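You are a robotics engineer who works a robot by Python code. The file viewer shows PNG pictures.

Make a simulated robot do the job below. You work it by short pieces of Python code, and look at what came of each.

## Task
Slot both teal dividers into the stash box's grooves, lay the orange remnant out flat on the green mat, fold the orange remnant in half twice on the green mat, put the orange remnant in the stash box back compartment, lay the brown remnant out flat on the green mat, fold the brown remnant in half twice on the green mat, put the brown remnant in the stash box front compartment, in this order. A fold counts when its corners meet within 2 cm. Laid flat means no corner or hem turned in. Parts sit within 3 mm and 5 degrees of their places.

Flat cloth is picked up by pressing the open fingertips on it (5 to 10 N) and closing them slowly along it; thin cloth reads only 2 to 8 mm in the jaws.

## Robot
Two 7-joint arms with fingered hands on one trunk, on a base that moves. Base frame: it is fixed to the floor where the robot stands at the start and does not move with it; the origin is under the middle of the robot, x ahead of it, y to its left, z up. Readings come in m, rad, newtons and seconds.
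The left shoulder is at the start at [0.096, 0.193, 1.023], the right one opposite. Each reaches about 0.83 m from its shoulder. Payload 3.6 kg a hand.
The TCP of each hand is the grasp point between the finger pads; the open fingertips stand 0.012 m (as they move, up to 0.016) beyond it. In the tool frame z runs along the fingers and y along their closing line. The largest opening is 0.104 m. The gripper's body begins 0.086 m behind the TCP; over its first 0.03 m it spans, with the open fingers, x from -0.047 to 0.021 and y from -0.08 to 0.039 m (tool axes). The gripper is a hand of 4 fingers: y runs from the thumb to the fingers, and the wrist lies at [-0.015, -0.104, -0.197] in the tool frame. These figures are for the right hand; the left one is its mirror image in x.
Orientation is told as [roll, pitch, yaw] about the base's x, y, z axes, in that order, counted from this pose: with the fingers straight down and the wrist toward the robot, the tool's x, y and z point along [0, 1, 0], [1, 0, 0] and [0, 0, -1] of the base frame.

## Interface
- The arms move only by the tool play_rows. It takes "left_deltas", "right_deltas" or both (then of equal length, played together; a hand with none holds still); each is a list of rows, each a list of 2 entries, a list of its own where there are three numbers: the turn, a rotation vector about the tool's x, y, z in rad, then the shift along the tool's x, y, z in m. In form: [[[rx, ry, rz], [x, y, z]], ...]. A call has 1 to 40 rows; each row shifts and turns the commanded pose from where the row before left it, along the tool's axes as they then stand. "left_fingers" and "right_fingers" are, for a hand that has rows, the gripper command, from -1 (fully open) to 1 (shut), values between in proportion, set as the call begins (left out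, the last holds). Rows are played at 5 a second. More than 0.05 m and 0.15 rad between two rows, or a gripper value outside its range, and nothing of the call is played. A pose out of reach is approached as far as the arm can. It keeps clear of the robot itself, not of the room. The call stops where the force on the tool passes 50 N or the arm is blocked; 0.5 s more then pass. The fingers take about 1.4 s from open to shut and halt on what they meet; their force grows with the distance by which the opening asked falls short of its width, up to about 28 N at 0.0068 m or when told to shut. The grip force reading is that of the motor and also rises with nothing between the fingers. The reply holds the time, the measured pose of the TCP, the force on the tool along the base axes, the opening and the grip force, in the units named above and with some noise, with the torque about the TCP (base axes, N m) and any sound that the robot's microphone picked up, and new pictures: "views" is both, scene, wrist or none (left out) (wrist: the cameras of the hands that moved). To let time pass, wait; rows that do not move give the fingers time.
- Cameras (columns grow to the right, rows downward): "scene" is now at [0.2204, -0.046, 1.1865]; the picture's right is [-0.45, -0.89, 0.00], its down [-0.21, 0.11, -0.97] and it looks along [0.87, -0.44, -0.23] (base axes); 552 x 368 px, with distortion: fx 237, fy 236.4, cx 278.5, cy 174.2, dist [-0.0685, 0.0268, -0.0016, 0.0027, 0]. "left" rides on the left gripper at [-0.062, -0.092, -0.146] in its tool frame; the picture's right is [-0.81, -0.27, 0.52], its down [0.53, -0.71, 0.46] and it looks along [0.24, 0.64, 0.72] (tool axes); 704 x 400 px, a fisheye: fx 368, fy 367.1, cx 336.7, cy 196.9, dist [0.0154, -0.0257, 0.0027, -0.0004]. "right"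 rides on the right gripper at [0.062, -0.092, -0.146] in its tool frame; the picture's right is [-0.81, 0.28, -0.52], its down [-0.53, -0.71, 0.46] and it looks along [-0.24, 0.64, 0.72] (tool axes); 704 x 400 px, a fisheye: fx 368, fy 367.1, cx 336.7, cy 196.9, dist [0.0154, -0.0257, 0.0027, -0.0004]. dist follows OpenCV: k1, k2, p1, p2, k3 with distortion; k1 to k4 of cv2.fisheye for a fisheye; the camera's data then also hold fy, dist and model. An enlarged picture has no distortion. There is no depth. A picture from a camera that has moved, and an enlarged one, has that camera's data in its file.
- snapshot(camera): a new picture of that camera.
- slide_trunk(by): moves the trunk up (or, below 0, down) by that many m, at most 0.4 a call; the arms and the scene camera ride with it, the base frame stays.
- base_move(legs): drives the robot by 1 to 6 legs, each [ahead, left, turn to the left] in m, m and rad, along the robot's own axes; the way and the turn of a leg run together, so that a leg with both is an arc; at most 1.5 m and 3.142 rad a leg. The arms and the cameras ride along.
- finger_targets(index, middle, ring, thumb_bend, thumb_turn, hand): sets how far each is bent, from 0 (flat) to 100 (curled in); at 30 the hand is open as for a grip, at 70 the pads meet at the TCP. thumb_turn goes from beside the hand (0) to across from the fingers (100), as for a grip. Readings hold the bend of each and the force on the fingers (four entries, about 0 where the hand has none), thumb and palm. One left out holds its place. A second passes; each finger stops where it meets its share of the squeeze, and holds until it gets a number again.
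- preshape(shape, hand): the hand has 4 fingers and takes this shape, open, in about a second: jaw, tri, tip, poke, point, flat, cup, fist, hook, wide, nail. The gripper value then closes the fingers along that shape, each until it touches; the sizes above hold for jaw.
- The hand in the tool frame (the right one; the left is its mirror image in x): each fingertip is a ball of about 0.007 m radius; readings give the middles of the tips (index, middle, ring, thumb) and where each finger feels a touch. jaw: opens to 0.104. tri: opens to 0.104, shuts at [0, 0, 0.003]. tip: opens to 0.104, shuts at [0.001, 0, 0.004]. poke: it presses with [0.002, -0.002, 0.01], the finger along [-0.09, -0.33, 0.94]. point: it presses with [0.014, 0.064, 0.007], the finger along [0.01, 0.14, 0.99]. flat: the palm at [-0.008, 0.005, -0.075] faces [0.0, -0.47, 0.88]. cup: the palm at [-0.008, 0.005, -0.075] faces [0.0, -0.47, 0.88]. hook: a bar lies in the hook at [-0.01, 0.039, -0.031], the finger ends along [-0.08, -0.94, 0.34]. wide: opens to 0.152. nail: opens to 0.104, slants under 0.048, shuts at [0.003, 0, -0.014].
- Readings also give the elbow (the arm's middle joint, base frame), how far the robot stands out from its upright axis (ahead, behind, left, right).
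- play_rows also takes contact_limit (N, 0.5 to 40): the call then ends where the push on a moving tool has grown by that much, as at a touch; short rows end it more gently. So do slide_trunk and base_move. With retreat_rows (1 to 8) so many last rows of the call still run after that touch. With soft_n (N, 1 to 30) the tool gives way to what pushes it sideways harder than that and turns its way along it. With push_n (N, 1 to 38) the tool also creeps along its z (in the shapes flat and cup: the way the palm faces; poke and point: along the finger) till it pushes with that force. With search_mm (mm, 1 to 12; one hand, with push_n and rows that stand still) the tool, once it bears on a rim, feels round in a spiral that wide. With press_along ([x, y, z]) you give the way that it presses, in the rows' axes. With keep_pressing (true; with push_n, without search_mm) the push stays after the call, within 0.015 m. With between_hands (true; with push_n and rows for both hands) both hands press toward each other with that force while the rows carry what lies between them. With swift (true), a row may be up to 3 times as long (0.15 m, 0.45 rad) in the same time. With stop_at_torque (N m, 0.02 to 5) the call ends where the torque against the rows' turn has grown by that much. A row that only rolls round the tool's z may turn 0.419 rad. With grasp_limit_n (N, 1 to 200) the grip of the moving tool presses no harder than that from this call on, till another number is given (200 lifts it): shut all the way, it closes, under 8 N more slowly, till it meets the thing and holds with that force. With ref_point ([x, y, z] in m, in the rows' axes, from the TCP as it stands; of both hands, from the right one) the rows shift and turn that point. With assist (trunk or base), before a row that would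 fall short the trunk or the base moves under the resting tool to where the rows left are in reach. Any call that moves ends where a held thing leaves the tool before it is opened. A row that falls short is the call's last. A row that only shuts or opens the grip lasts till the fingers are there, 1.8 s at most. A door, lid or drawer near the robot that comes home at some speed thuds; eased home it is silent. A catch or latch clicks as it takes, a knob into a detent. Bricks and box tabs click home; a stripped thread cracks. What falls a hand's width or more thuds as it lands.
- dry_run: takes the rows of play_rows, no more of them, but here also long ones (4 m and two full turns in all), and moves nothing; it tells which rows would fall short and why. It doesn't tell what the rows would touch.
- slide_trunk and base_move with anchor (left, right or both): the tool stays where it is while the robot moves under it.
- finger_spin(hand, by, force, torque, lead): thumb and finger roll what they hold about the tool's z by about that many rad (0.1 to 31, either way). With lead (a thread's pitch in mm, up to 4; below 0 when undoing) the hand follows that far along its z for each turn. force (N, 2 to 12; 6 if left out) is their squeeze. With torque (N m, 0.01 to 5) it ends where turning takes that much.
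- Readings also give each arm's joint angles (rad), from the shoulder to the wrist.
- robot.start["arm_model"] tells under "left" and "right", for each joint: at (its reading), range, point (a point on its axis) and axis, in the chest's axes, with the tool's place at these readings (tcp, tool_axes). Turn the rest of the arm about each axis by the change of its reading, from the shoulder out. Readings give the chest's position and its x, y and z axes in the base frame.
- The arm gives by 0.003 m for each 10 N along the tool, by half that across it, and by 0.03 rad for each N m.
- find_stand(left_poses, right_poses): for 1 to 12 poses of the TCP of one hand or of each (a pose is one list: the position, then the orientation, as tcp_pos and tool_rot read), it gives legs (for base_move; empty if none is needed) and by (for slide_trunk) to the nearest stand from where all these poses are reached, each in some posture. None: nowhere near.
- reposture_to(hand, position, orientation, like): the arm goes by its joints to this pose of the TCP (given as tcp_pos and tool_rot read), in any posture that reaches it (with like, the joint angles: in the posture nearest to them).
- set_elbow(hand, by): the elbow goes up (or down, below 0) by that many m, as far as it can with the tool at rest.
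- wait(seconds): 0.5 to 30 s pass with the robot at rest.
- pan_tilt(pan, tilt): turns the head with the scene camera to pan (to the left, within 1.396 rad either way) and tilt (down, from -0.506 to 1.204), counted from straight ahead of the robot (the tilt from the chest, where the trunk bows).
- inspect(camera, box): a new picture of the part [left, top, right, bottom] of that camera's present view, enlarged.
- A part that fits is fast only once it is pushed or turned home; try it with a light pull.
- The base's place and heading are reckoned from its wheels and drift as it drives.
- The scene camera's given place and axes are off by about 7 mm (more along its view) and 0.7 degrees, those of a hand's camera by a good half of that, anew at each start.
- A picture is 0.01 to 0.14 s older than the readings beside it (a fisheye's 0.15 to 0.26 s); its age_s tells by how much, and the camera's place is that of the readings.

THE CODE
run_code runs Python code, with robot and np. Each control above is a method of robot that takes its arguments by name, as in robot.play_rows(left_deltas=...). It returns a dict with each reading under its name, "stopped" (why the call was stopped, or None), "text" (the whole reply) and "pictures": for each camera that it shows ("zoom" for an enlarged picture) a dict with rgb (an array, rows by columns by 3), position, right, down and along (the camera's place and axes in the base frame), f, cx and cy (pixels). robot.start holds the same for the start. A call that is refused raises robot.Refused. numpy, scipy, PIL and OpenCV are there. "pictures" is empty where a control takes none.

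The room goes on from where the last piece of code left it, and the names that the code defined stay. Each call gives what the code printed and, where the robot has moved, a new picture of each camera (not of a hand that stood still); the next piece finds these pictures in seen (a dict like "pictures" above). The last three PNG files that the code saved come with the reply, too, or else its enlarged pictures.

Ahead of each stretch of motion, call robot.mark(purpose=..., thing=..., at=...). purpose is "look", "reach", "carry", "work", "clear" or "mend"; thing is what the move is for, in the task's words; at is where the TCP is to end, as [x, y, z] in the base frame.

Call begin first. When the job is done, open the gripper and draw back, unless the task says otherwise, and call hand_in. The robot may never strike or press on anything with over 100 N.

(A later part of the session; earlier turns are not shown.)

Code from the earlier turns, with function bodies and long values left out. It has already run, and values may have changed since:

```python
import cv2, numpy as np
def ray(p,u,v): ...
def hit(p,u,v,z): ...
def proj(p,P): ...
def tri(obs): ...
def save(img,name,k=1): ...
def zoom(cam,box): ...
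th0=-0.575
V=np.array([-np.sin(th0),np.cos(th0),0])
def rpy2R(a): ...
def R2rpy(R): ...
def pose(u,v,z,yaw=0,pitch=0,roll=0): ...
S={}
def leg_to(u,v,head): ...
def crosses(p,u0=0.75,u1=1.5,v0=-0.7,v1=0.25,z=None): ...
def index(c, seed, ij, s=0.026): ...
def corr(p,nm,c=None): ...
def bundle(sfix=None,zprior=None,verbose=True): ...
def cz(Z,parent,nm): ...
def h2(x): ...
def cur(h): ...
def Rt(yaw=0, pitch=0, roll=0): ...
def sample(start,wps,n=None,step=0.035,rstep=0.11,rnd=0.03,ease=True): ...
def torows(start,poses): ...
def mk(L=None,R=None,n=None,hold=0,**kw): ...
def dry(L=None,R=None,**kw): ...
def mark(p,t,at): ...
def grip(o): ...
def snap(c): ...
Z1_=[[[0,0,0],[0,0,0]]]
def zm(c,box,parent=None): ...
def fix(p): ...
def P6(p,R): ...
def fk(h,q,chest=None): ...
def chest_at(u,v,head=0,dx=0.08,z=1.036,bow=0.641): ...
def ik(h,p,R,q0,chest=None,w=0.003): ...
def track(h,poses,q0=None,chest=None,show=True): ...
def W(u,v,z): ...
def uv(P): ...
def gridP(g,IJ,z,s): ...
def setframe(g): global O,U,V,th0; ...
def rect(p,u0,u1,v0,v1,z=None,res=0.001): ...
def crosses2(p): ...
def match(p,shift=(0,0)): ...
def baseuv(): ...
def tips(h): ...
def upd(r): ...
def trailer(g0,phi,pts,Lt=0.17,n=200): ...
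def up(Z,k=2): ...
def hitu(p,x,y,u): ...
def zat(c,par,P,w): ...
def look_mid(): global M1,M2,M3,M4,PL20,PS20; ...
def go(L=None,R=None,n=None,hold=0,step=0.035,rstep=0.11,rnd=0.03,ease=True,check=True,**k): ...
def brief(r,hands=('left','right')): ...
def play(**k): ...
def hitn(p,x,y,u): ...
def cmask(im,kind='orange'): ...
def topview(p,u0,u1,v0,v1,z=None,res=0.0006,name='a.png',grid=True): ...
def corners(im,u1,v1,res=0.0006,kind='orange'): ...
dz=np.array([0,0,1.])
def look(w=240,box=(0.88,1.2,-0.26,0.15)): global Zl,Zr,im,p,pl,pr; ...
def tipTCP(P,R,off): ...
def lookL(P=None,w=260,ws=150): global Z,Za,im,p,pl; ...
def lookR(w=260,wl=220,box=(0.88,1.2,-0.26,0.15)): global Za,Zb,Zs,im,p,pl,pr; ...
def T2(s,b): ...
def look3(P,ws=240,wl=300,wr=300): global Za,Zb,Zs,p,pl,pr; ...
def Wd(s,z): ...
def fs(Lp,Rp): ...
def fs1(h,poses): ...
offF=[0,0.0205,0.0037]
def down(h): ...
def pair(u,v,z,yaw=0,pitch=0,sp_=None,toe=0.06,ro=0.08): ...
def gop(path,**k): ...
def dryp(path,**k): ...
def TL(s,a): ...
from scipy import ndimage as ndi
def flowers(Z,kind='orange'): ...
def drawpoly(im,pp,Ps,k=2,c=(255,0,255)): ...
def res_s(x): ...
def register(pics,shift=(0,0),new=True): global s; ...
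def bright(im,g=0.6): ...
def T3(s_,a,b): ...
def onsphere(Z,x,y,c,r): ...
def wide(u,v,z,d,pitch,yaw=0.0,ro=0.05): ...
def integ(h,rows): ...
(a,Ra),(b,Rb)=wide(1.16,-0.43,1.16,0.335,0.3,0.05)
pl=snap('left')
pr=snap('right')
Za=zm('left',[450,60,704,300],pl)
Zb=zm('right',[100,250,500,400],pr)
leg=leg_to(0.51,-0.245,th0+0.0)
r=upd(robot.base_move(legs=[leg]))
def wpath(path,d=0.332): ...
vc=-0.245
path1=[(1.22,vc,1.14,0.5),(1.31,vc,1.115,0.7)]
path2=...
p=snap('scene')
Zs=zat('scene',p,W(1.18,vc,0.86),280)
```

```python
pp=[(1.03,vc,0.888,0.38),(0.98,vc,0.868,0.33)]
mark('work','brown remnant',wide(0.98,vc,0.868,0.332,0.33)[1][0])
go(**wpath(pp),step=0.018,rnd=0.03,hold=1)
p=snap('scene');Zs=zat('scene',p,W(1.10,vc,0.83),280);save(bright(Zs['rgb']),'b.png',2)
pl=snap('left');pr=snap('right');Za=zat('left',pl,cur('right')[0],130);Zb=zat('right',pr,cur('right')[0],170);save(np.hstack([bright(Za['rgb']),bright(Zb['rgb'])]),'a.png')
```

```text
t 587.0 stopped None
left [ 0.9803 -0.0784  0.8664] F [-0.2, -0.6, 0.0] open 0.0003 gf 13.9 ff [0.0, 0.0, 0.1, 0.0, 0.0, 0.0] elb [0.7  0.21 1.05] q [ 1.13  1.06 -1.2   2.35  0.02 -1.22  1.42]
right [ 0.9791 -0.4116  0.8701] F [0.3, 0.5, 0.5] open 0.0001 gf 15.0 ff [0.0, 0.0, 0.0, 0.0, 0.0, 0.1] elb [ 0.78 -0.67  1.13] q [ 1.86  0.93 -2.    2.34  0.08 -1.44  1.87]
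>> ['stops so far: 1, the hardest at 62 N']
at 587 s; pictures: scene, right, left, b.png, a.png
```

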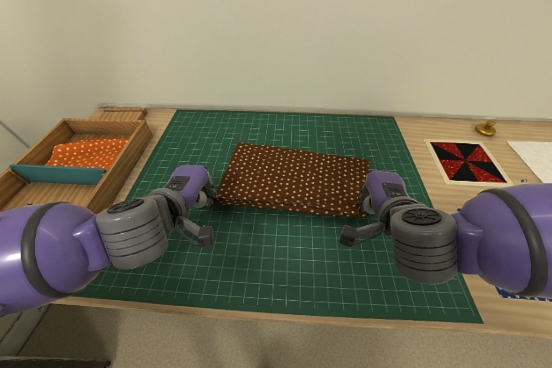

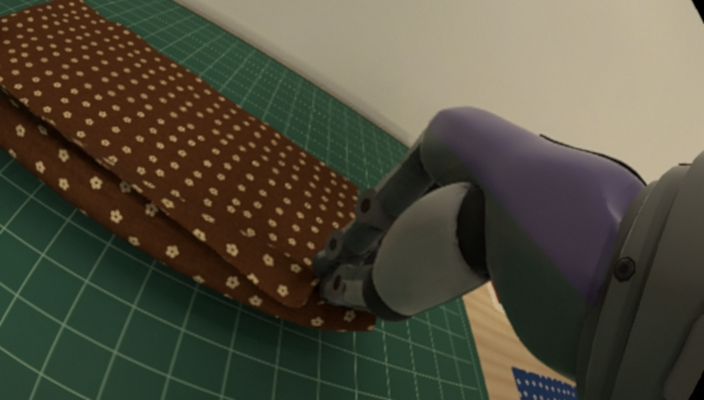

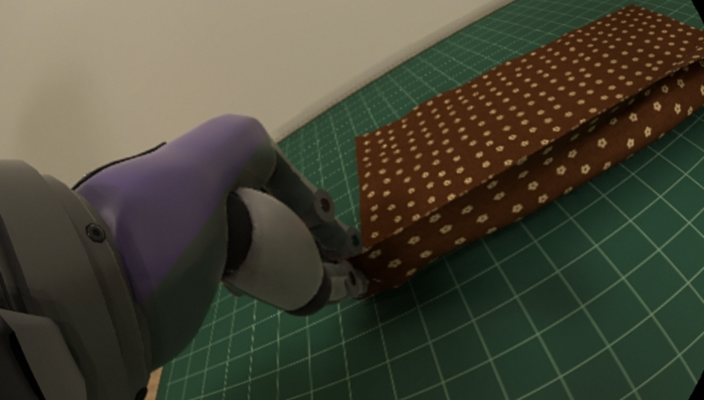

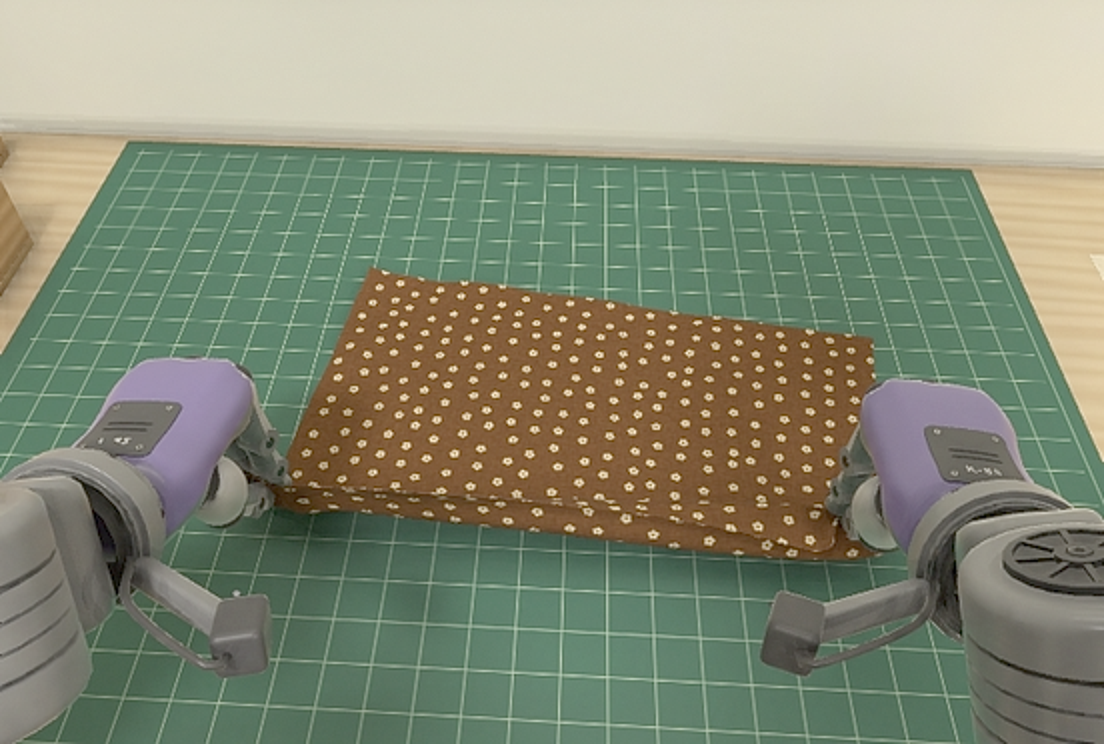

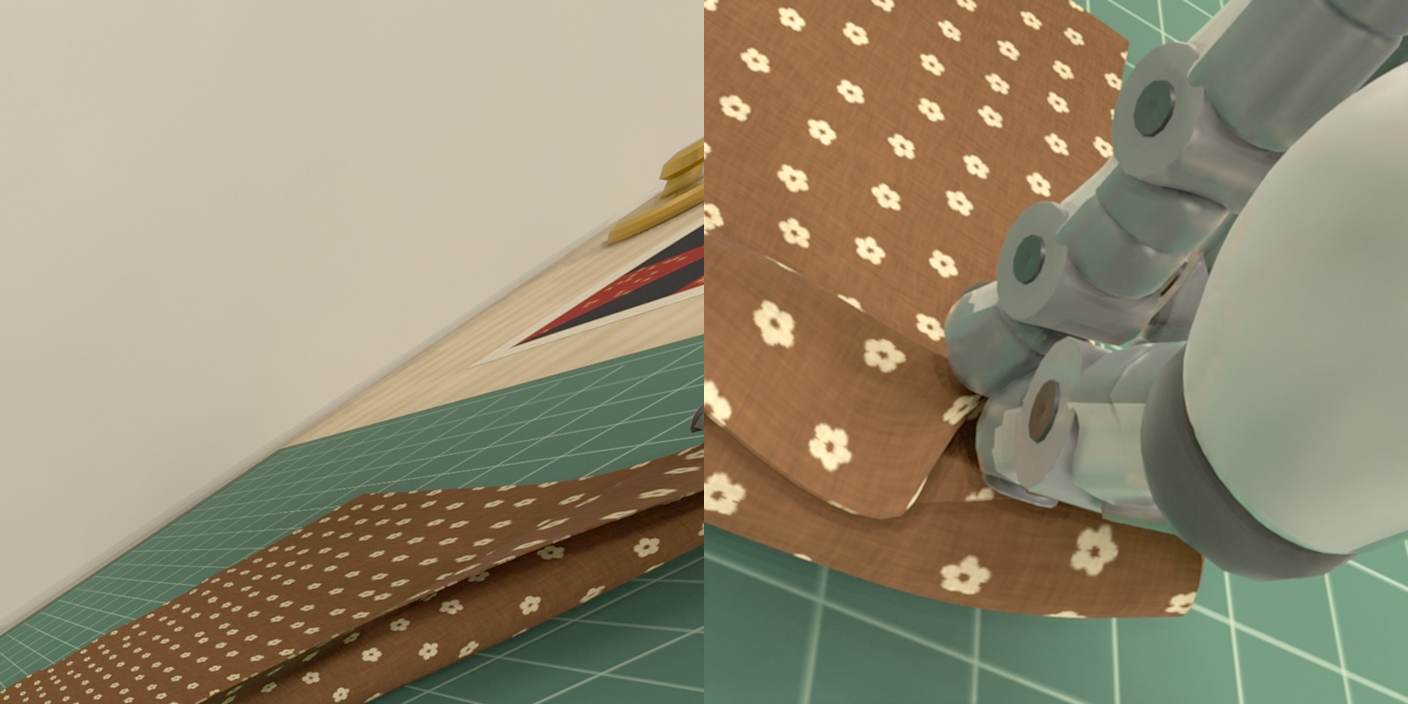

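```python
for pp in ([(0.96,vc,0.853,0.38),(0.935,vc,0.843,0.42)],[(0.96,vc,0.853,0.33),(0.94,vc,0.843,0.33)]):
    print(robot.dry_run(**mk(**wpath(pp)))['text'].split('\n')[:2])
print(S['trunk travel left (down, up)'])
print([uv(hit(Zs,h2(x),h2(y),0.822)).round(3) for x,y in[(370,268),(873,339)]])
```

```text
['every row is in reach', 'left fingertips at the last pose, as now bent (base frame): [[0.739, -0.58, 0.841], [0.747, -0.561, 0.84], [0.732, -0.529, 0.901], [0.738, -0.568, 0.838]]']
['every row is in reach', 'left fingertips at the last pose, as now bent (base frame): [[0.743, -0.582, 0.841], [0.751, -0.563, 0.84], [0.741, -0.535, 0.904], [0.742, -0.57, 0.839]]']
[-0.409, 0.127]
[array([ 1.211, -0.101,  0.822]), array([ 1.153, -0.471,  0.822])]
at 587 s; pictures: scene
```

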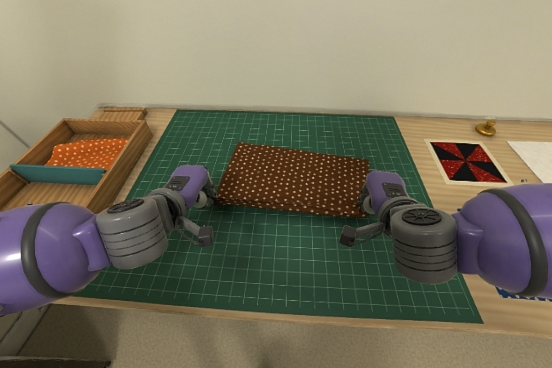

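```python
Lp=[(W(0.955,-0.08,0.853),Rt(0.0,0.38,-0.05)),(W(0.928,-0.081,0.843),Rt(0.03,0.42,-0.05))]
Rp=[(W(0.965,-0.41,0.858),Rt(-0.08,0.36,0)),(W(0.953,-0.41,0.847),Rt(-0.05,0.38,0))]
mark('work','brown remnant',Lp[-1][0])
go(L=Lp,R=Rp,step=0.012,rnd=0.02,hold=1,contact_limit=6)
p=snap('scene');Zs=zat('scene',p,W(1.05,vc,0.83),300);save(bright(Zs['rgb']),'b.png',2)
pl=snap('left');pr=snap('right');Za=zat('left',pl,cur('left')[0],200);Zb=zat('right',pr,cur('right')[0],200);save(np.hstack([bright(Za['rgb']),bright(Zb['rgb'])]),'a.png')
```

```text
t 589.9 stopped None
left [ 0.9268 -0.0828  0.8447] F [-0.4, -0.8, 0.1] open 0.0003 gf 14.3 ff [0.0, 0.0, 0.1, 0.0, 0.0, 0.0] elb [0.67 0.21 1.03] q [ 0.96  1.09 -1.3   2.44 -0.35 -1.3   1.58]
right [ 0.9528 -0.4103  0.8449] F [1.1, 0.6, 0.1] open 0.0001 gf 15.0 ff [0.1, 0.1, 0.0, 0.1, 0.0, 0.1] elb [ 0.76 -0.68  1.11] q [ 1.77  0.96 -2.09  2.37 -0.16 -1.44  1.92]
>> ['stops so far: 1, the hardest at 62 N']
at 590 s; pictures: scene, right, left, b.png, a.png
```

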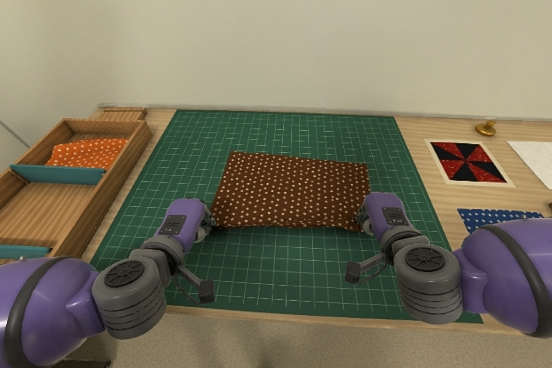

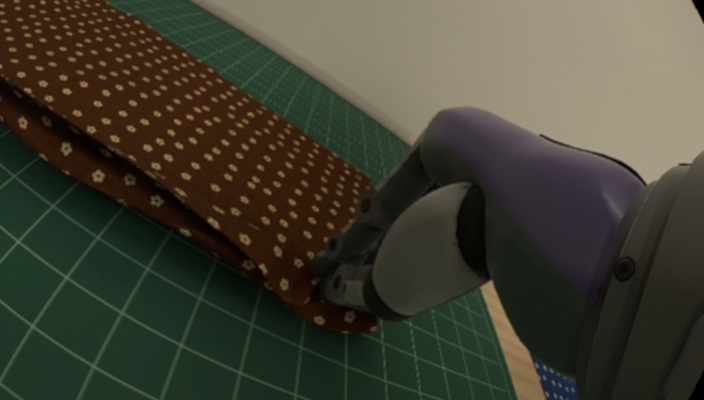

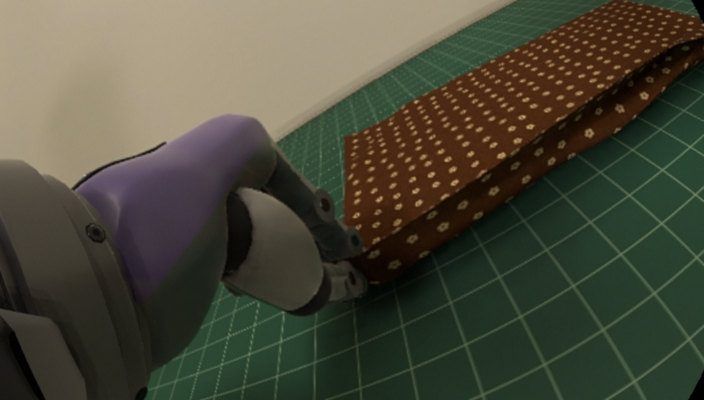

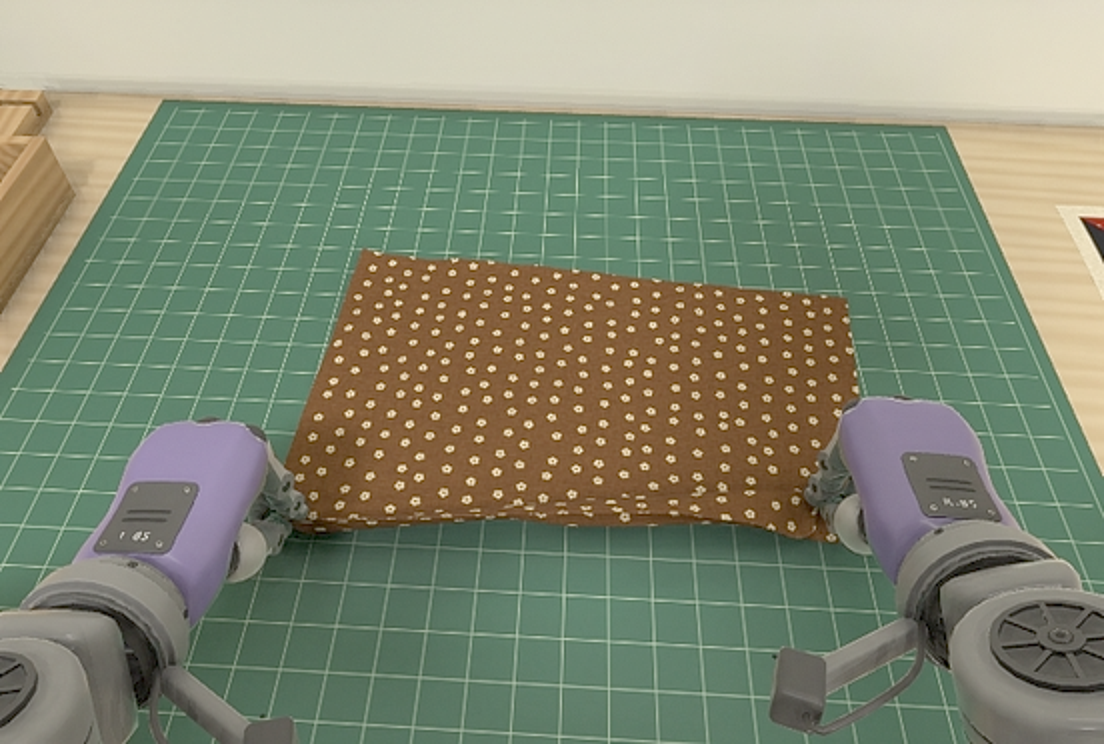

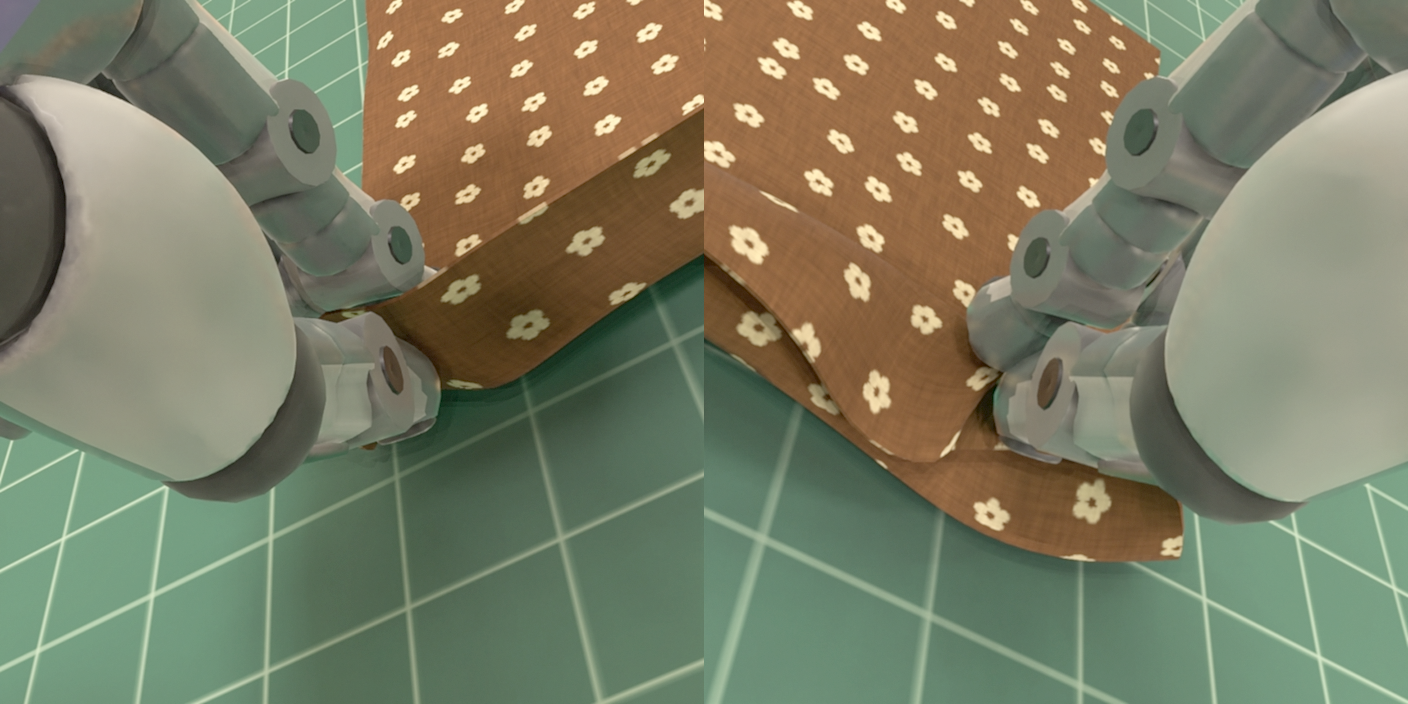

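```python
pL,Rl=cur('left')
mark('clear','brown remnant',W(0.90,-0.075,0.885))
r=play(left_deltas=Z1_*3,left_fingers=grip(0.027))
Rpn=Rt(-0.8,-0.2,0.0)
pin=tipTCP(W(1.07,-0.385,0.829),Rpn,offF)
Lp=[(W(0.905,-0.078,0.852),Rt(0.0,0.25,-0.05)),(W(0.895,-0.08,0.895),Rt(-0.05,0.1,-0.05)),(W(0.98,-0.2,0.93),Rt(-0.45,-0.05,-0.03)),(pin+dz*0.04,Rpn)]
dry(L=Lp)
go(L=Lp,step=0.025,rnd=0.02,hold=1)
p=snap('scene');Zs=zat('scene',p,W(1.03,vc,0.83),300);save(bright(Zs['rgb']),'b.png',2)
pl=snap('left');pr=snap('right');Za=zat('left',pl,cur('right')[0],200);Zb=zat('right',pr,cur('right')[0],200);save(np.hstack([bright(Za['rgb']),bright(Zb['rgb'])]),'a.png')
```

```text
t 591.3 stopped None
left [ 0.9268 -0.0824  0.8447] F [-0.1, 0.3, -0.6] open 0.0273 gf 0.0 ff [0.1, 0.1, 0.0, 0.1, 0.0, 0.0] elb [0.66 0.21 1.03] q [ 0.96  1.09 -1.3   2.44 -0.35 -1.3   1.58]
>> ['stops so far: 1, the hardest at 62 N']
left hand would fall short: row 3, 4, 5 (row 3: joint 4 at its end (1 is at the shoulder); short by 0.013 m and 0.07 rad; another posture of the arm reaches the last pose; with assist the robot looks for a place from which the rows are in reach)
left fingertips at the last pose, as now bent (base frame): [[0.687, -0.902, 0.869], [0.704, -0.898, 0.869], [0.716, -0.88, 0.933], [0.686, -0.86, 0.878]]
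Traceback (most recent call last):
  File "code257", line 8, in <module>
    go(L=Lp,step=0.025,rnd=0.02,hold=1)
    ~~^^^^^^^^^^^^^^^^^^^^^^^^^^^^^^^^^
  File "code70", line 6, in go
    if 'every row is in reach' not in t: raise RuntimeError(t)
                                         ^^^^^^^^^^^^^^^^^^^^^
RuntimeError: left hand would fall short: row 3, 4, 5 (row 3: joint 4 at its end (1 is at the shoulder); short by 0.012 m and 0.07 rad; another posture of the arm reaches the last pose; with assist the robot looks for a place from which the rows are in reach)
left fingertips at the last pose, as now bent (base frame): [[0.687, -0.902, 0.869], [0.704, -0.898, 0.869], [0.716, -0.88, 0.933], [0.687, -0.86, 0.878]]
at 591 s; pictures: scene, left
```

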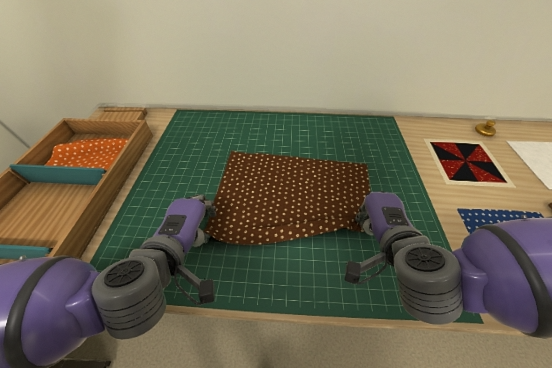

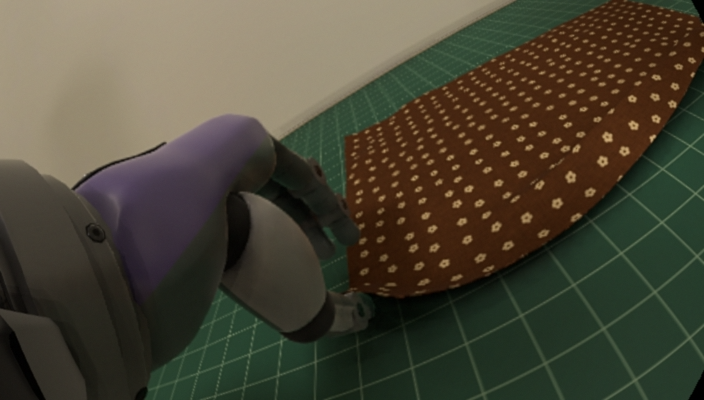

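```python
Lp=[(W(0.922,-0.05,0.848),Rt(0.0,0.35,-0.05)),(W(0.935,-0.04,0.90),Rt(-0.05,0.15,-0.05)),(W(1.0,-0.2,0.93),Rt(-0.45,-0.05,-0.03)),(pin+dz*0.04,Rpn)]
mark('reach','brown remnant',pin)
go(L=Lp,step=0.025,rnd=0.02,hold=1)
p=snap('scene');Zs=zat('scene',p,W(1.03,vc,0.83),300);save(bright(Zs['rgb']),'b.png',2)
pl=snap('left');pr=snap('right');Za=zat('left',pl,cur('right')[0],200);Zb=zat('right',pr,cur('right')[0],200);save(np.hstack([bright(Za['rgb']),bright(Zb['rgb'])]),'a.png')
```

```text
t 596.6 stopped None
left [ 1.0571 -0.3691  0.8768] F [-0.7, -0.1, -0.3] open 0.0273 gf 0.1 ff [0.0, 0.1, 0.0, 0.1, 0.0, 0.1] elb [ 0.87 -0.07  1.08] q [ 1.7   0.05 -1.31  1.23  1.02 -1.24  0.33]
>> ['stops so far: 1, the hardest at 62 N']
at 597 s; pictures: scene, left, b.png, a.png
```

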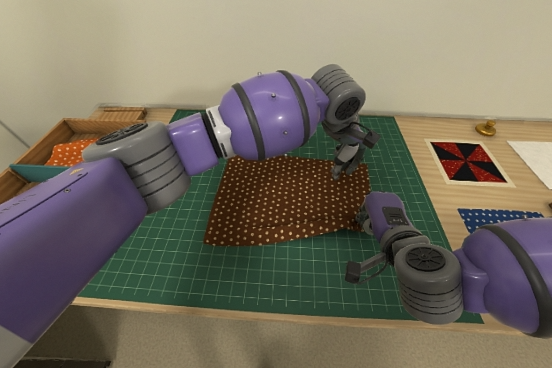

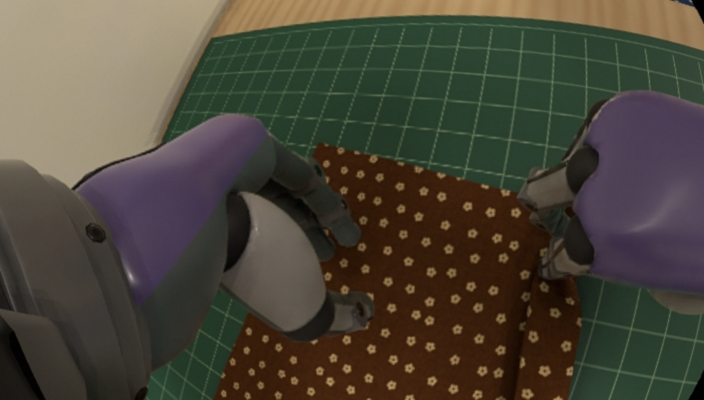

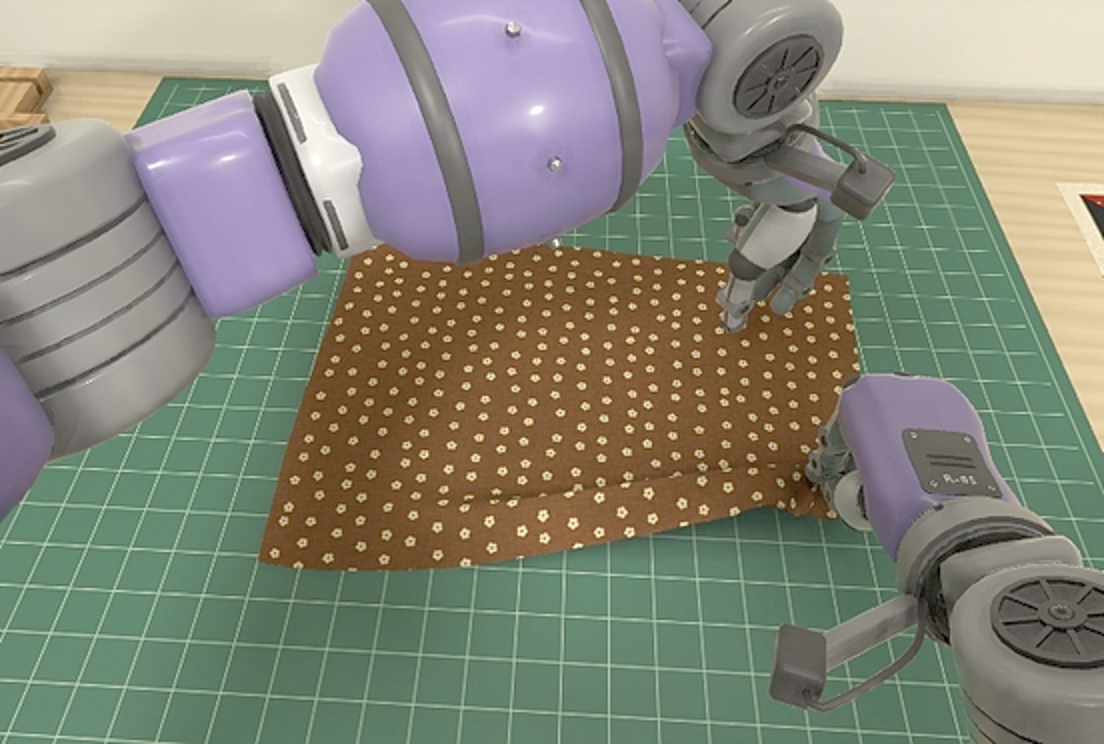

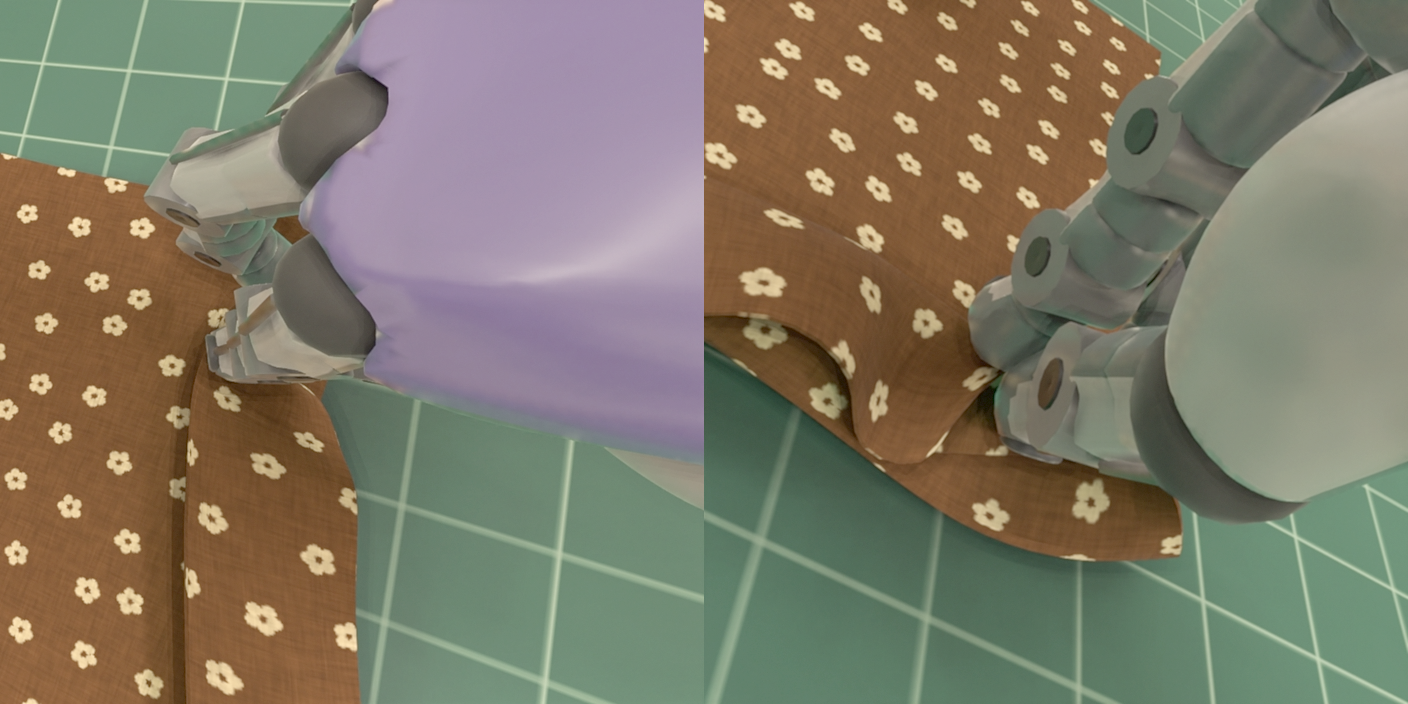

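```python
mark('work','brown remnant',pin)
go(L=[(pin+dz*0.003,Rpn)],step=0.012,contact_limit=4)
r=play(left_deltas=Z1_*3,push_n=7,press_along=down('left'),keep_pressing=True)
Rp=[(W(0.93,-0.414,0.846),Rt(-0.05,0.25,0)),(W(0.902,-0.42,0.845),Rt(-0.05,0.12,0))]
dry(R=Rp)
mark('work','brown remnant',Rp[-1][0])
go(R=Rp,step=0.008,contact_limit=2,hold=1)
p=snap('scene');Zs=zat('scene',p,W(0.98,-0.33,0.83),220);save(bright(Zs['rgb']),'b.png',2)
pl=snap('left');pr=snap('right');Za=zat('left',pl,cur('right')[0],200);Zb=zat('right',pr,cur('right')[0],200);save(np.hstack([bright(Za['rgb']),bright(Zb['rgb'])]),'a.png')
```

```text
t 598.5 stopped None
left [ 1.0569 -0.3725  0.8394] F [0.3, -0.8, -0.2] open 0.0273 gf 0.0 ff [0.1, 0.0, 0.1, 0.1, 0.1, 0.1] elb [ 0.87 -0.07  1.06] q [ 1.64  0.04 -1.34  1.18  0.98 -1.18  0.31]
>> ['stops so far: 1, the hardest at 62 N']
t 599.6 stopped None
left [ 1.0572 -0.3719  0.8347] F [0.9, -1.5, 6.5] open 0.0283 gf 0.1 ff [0.1, 0.0, 0.0, 0.0, 0.0, 0.0] elb [ 0.86 -0.07  1.05] q [ 1.63  0.03 -1.34  1.17  0.96 -1.16  0.32]
>> ['stops so far: 1, the hardest at 62 N']
every row is in reach
right fingertips at the last pose, as now bent (base frame): [[0.54, -0.834, 0.842], [0.528, -0.852, 0.842], [0.511, -0.855, 0.91], [0.528, -0.838, 0.841]]
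t 602.1 stopped stopped in row 8 (right hand): the force on the tool changed by as much as was asked; the commanded pose now lies on the row's line, as far along as the tool got
right [ 0.9168 -0.4158  0.8474] F [1.7, -0.6, -0.4] open 0.0001 gf 15.4 ff [0.0, 0.0, 0.0, 0.1, 0.0, 0.1] elb [ 0.75 -0.7   1.12] q [ 1.83  1.04 -2.05  2.46  0.12 -1.38  1.81]
>> ['stops so far: 1, the hardest at 62 N']
at 603 s; pictures: scene, right, left, b.png, a.png
```

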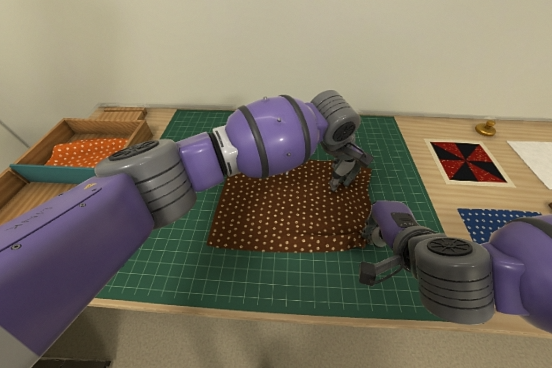

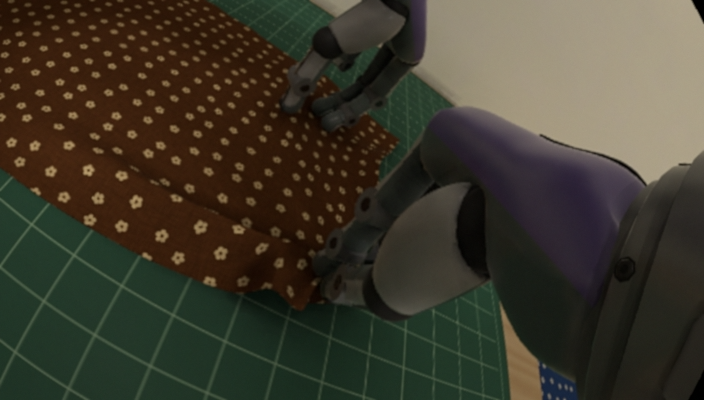

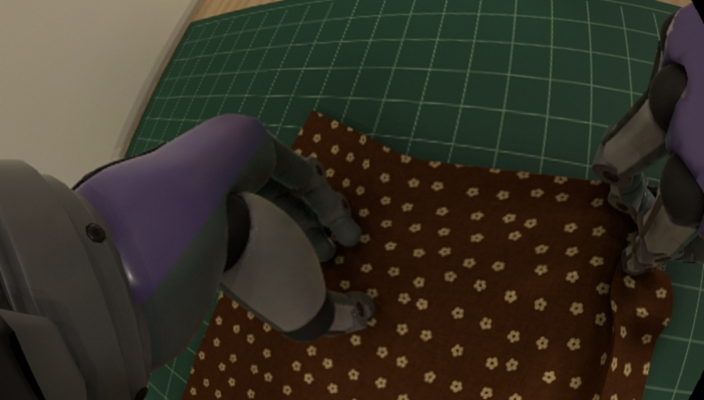

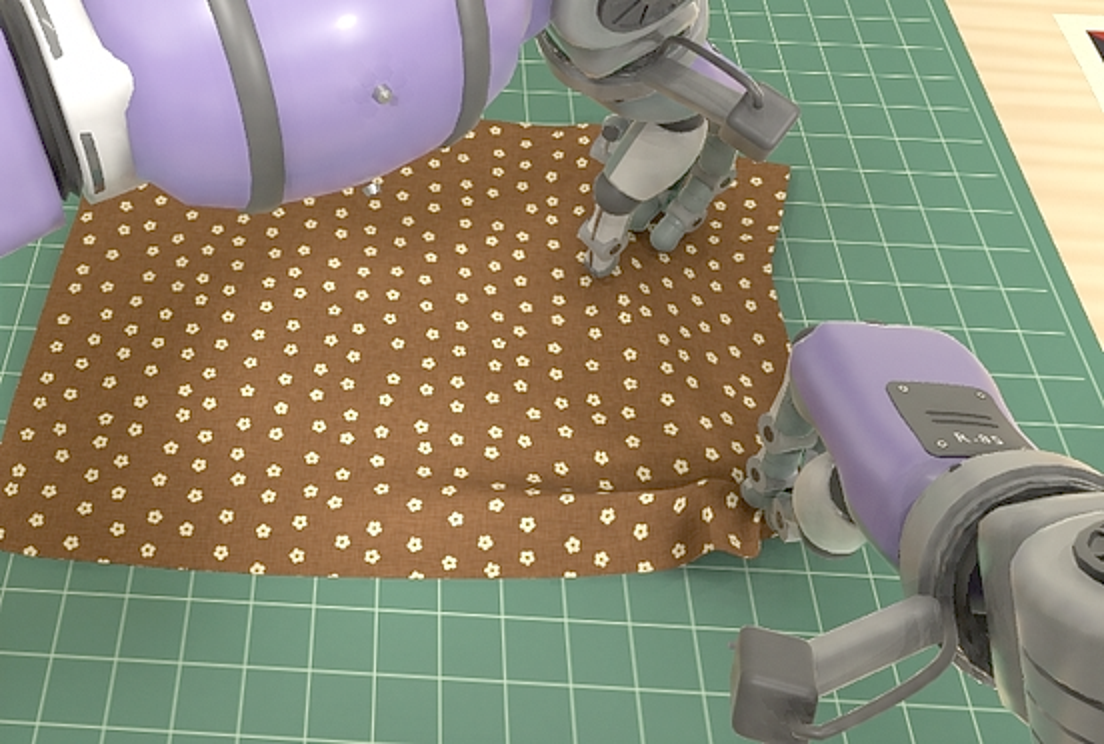

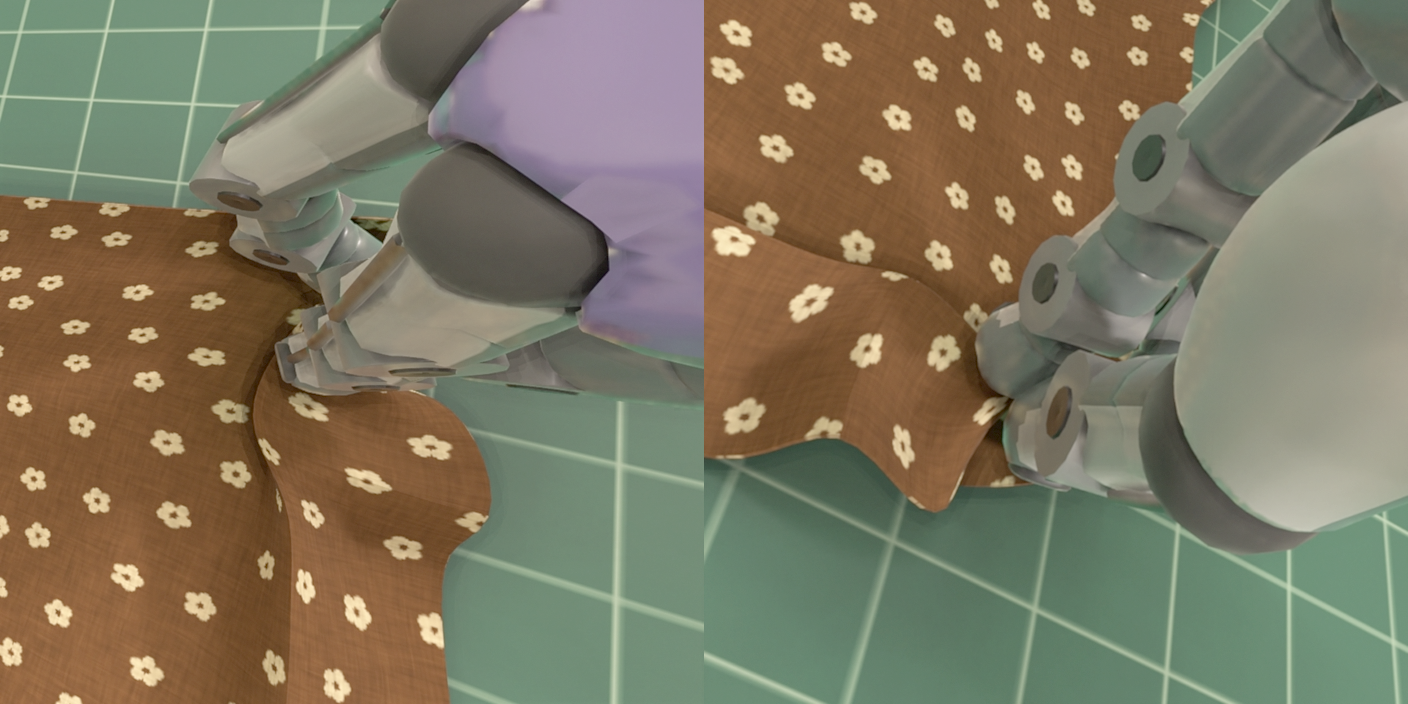

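```python
pR,Rr=cur('right')
t=W(0.925,-0.45,0.895)
mark('clear','brown remnant',t)
go(R=[(pR-dz*0.005,Rr)],n=2,hold=2,right_fingers=grip(0.035))
go(R=[(pR+dz*0.02-0.008*V,Rt(0.05,0.08,0)),(t,Rt(0.3,0.0,0))],step=0.02,rnd=0.01,hold=2)
p=snap('scene');Zs=zat('scene',p,W(0.95,-0.37,0.83),160);save(bright(Zs['rgb']),'b.png',2)
pl=snap('left');pr=snap('right');Za=zat('left',pl,W(0.91,-0.42,0.83),200);Zb=zat('right',pr,W(0.91,-0.42,0.83),200);save(np.hstack([bright(Za['rgb']),bright(Zb['rgb'])]),'a.png')
```

```text
t 603.8 stopped None
right [ 0.9147 -0.4177  0.8404] F [-0.3, 0.2, 0.4] open 0.0364 gf 0.2 ff [0.1, 0.0, 0.0, 0.0, 0.1, 0.1] elb [ 0.74 -0.7   1.12] q [ 1.82  1.03 -2.05  2.45  0.12 -1.37  1.82]
>> ['stops so far: 1, the hardest at 62 N']
t 605.9 stopped None
right [ 0.926  -0.449   0.8957] F [0.9, 0.2, -1.2] open 0.0363 gf 0.1 ff [0.0, 0.0, 0.1, 0.1, 0.0, 0.1] elb [ 0.68 -0.73  1.17] q [ 2.13  1.3  -2.01  2.39  0.74 -0.93  1.08]
>> ['stops so far: 1, the hardest at 62 N']
at 606 s; pictures: scene, right, b.png, a.png
```

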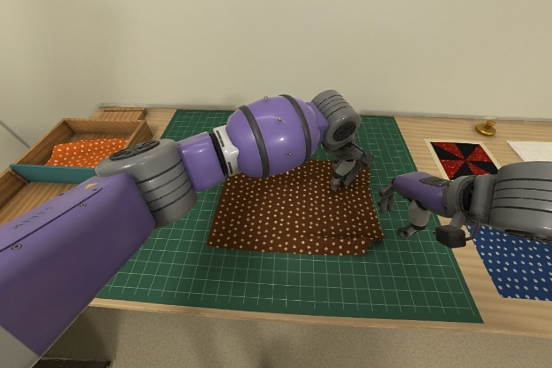

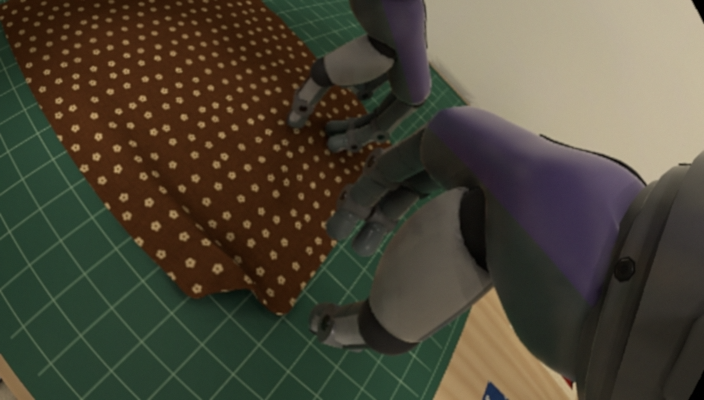

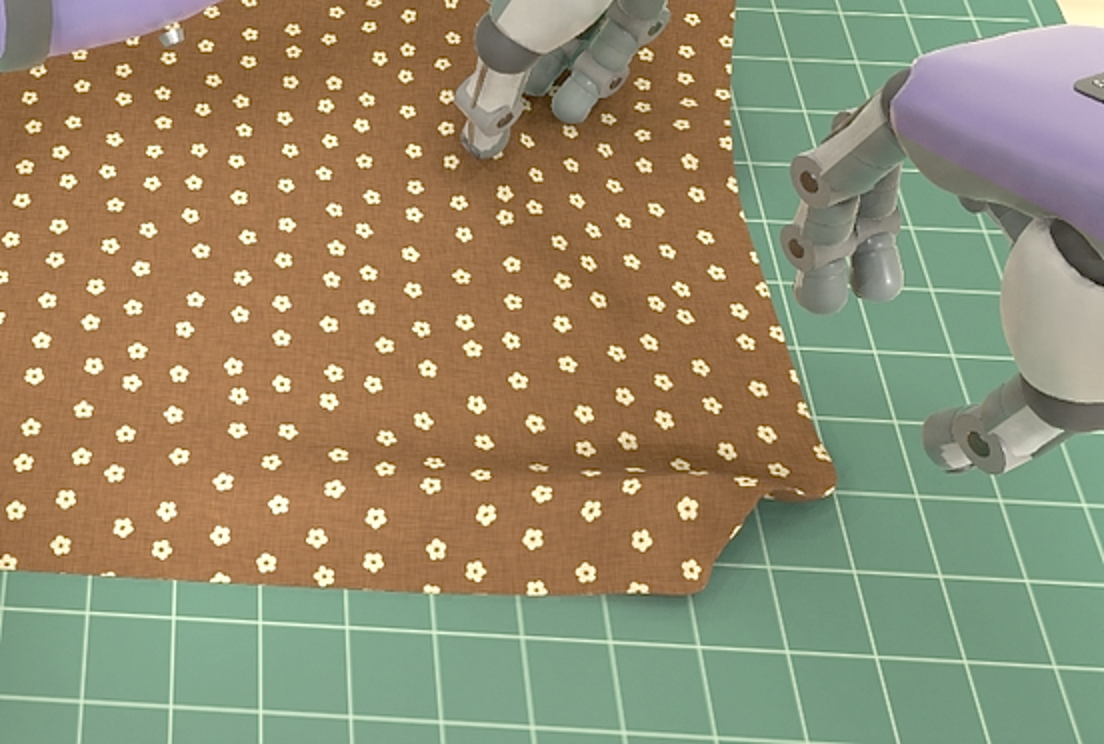

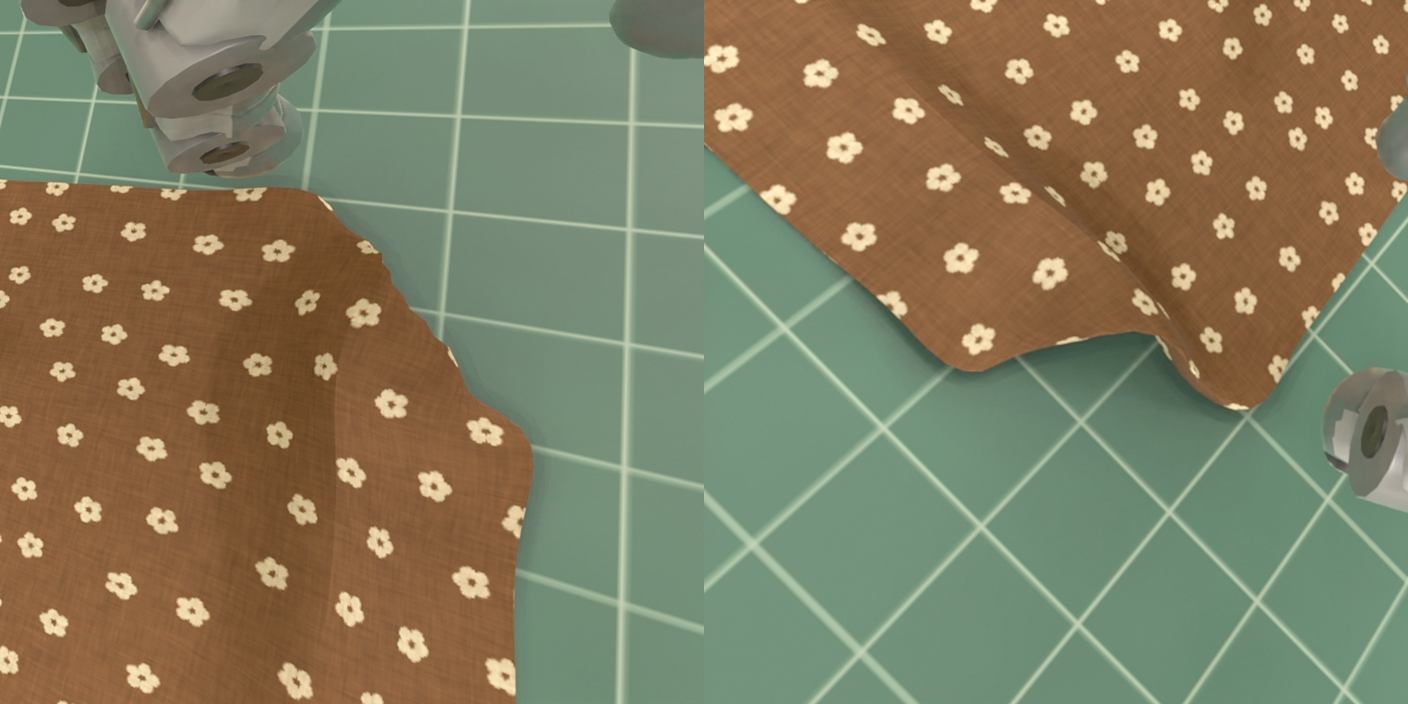

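```python
def flowersB(Z):
    g=cv2.GaussianBlur(Z['rgb'].astype(float),(0,0),1.0)
    R_,G_,B_=g[...,0],g[...,1],g[...,2]
    brown=(R_>1.35*G_)&(G_>B_*0.95)
    m=(G_/(R_+1)>0.68)&(R_>G_*1.05)&(R_>B_*1.3)
    m=ndi.binary_fill_holes(ndi.binary_closing(m,iterations=2));lab,n=ndi.label(m);out=[]
    for i,sl in enumerate(ndi.find_objects(lab)):
        a=(lab==i+1);A=a.sum()
        if A<10 or A>2500: continue
        ring=ndi.binary_dilation(a,iterations=4)&~ndi.binary_dilation(a,iterations=2)
        if brown[ring].mean()<0.6: continue
        y,x=ndi.center_of_mass(a);out.append((x,y))
    return np.array(out)
def surf(Zs,Zothers,zmax=0.85,ur=(0.85,1.0),vr=(-0.48,-0.30),res=0.00022,name='c.png',tol=0.003):
    Fs=flowersB(Zs);Fo=[flowersB(z) for z in Zothers];pts=[]
    for s_ in Fs:
        best=None
        for z in np.arange(0.819,zmax,0.0005):
            X=hit(Zs,*s_,z);ds=[np.linalg.norm(F-proj(Z,X),axis=1) for F,Z in zip(Fo,Zothers)]
            c=sum(d.min() for d in ds)
            if best is None or c<best[0]: best=(c,[d.argmin() for d in ds])
        X,e=tri([(Zs,*s_)]+[(Z,*F[i]) for Z,F,i in zip(Zothers,Fo,best[1])])
        if max(e)<tol: pts.append(uv(X))
    pts=np.array(pts)
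    im=np.full((int((ur[1]-ur[0])/res),int((vr[1]-vr[0])/res),3),255,np.uint8)
    for u in np.arange(np.ceil(ur[0]/0.02)*0.02,ur[1],0.02): y=int((ur[1]-u)/res);cv2.line(im,(0,y),(im.shape[1],y),(220,220,220),1);cv2.putText(im,'%.2f'%u,(0,y),0,0.4,(0,0,0),1)
    for v in np.arange(np.ceil(vr[0]/0.02)*0.02,vr[1],0.02): x=int((vr[1]-v)/res);cv2.line(im,(x,0),(x,im.shape[0]),(220,220,220),1);cv2.putText(im,'%.2f'%v,(x,12),0,0.4,(0,0,0),1)
    for u,v,z in pts: cv2.putText(im,'%.0f'%((z-0.82)*1000),(int((vr[1]-v)/res)-7,int((ur[1]-u)/res)+6),0,0.55,(200,0,0),2)
    save(im,name);return pts
pts=surf(Zs,[Za,Zb]);print(len(pts))
for nm,s_,a,b in [('A',(702,594),(530,445),(968,372)),('B',(833,492),(310,192),(1250,410)),('arch',(760,497),(395,290),(1150,333))]: print(nm,T3(s_,a,b))
```

```text
38
A (array([ 0.8805, -0.4063,  0.8267]), [0.0014, 0.0045, 0.0044])
B (array([ 0.9158, -0.4555,  0.824 ]), [0.0014, 0.0015, 0.0027])
arch (array([ 0.9055, -0.427 ,  0.8395]), [0.0018, 0.0013, 0.003])
at 606 s; pictures: c.png
```

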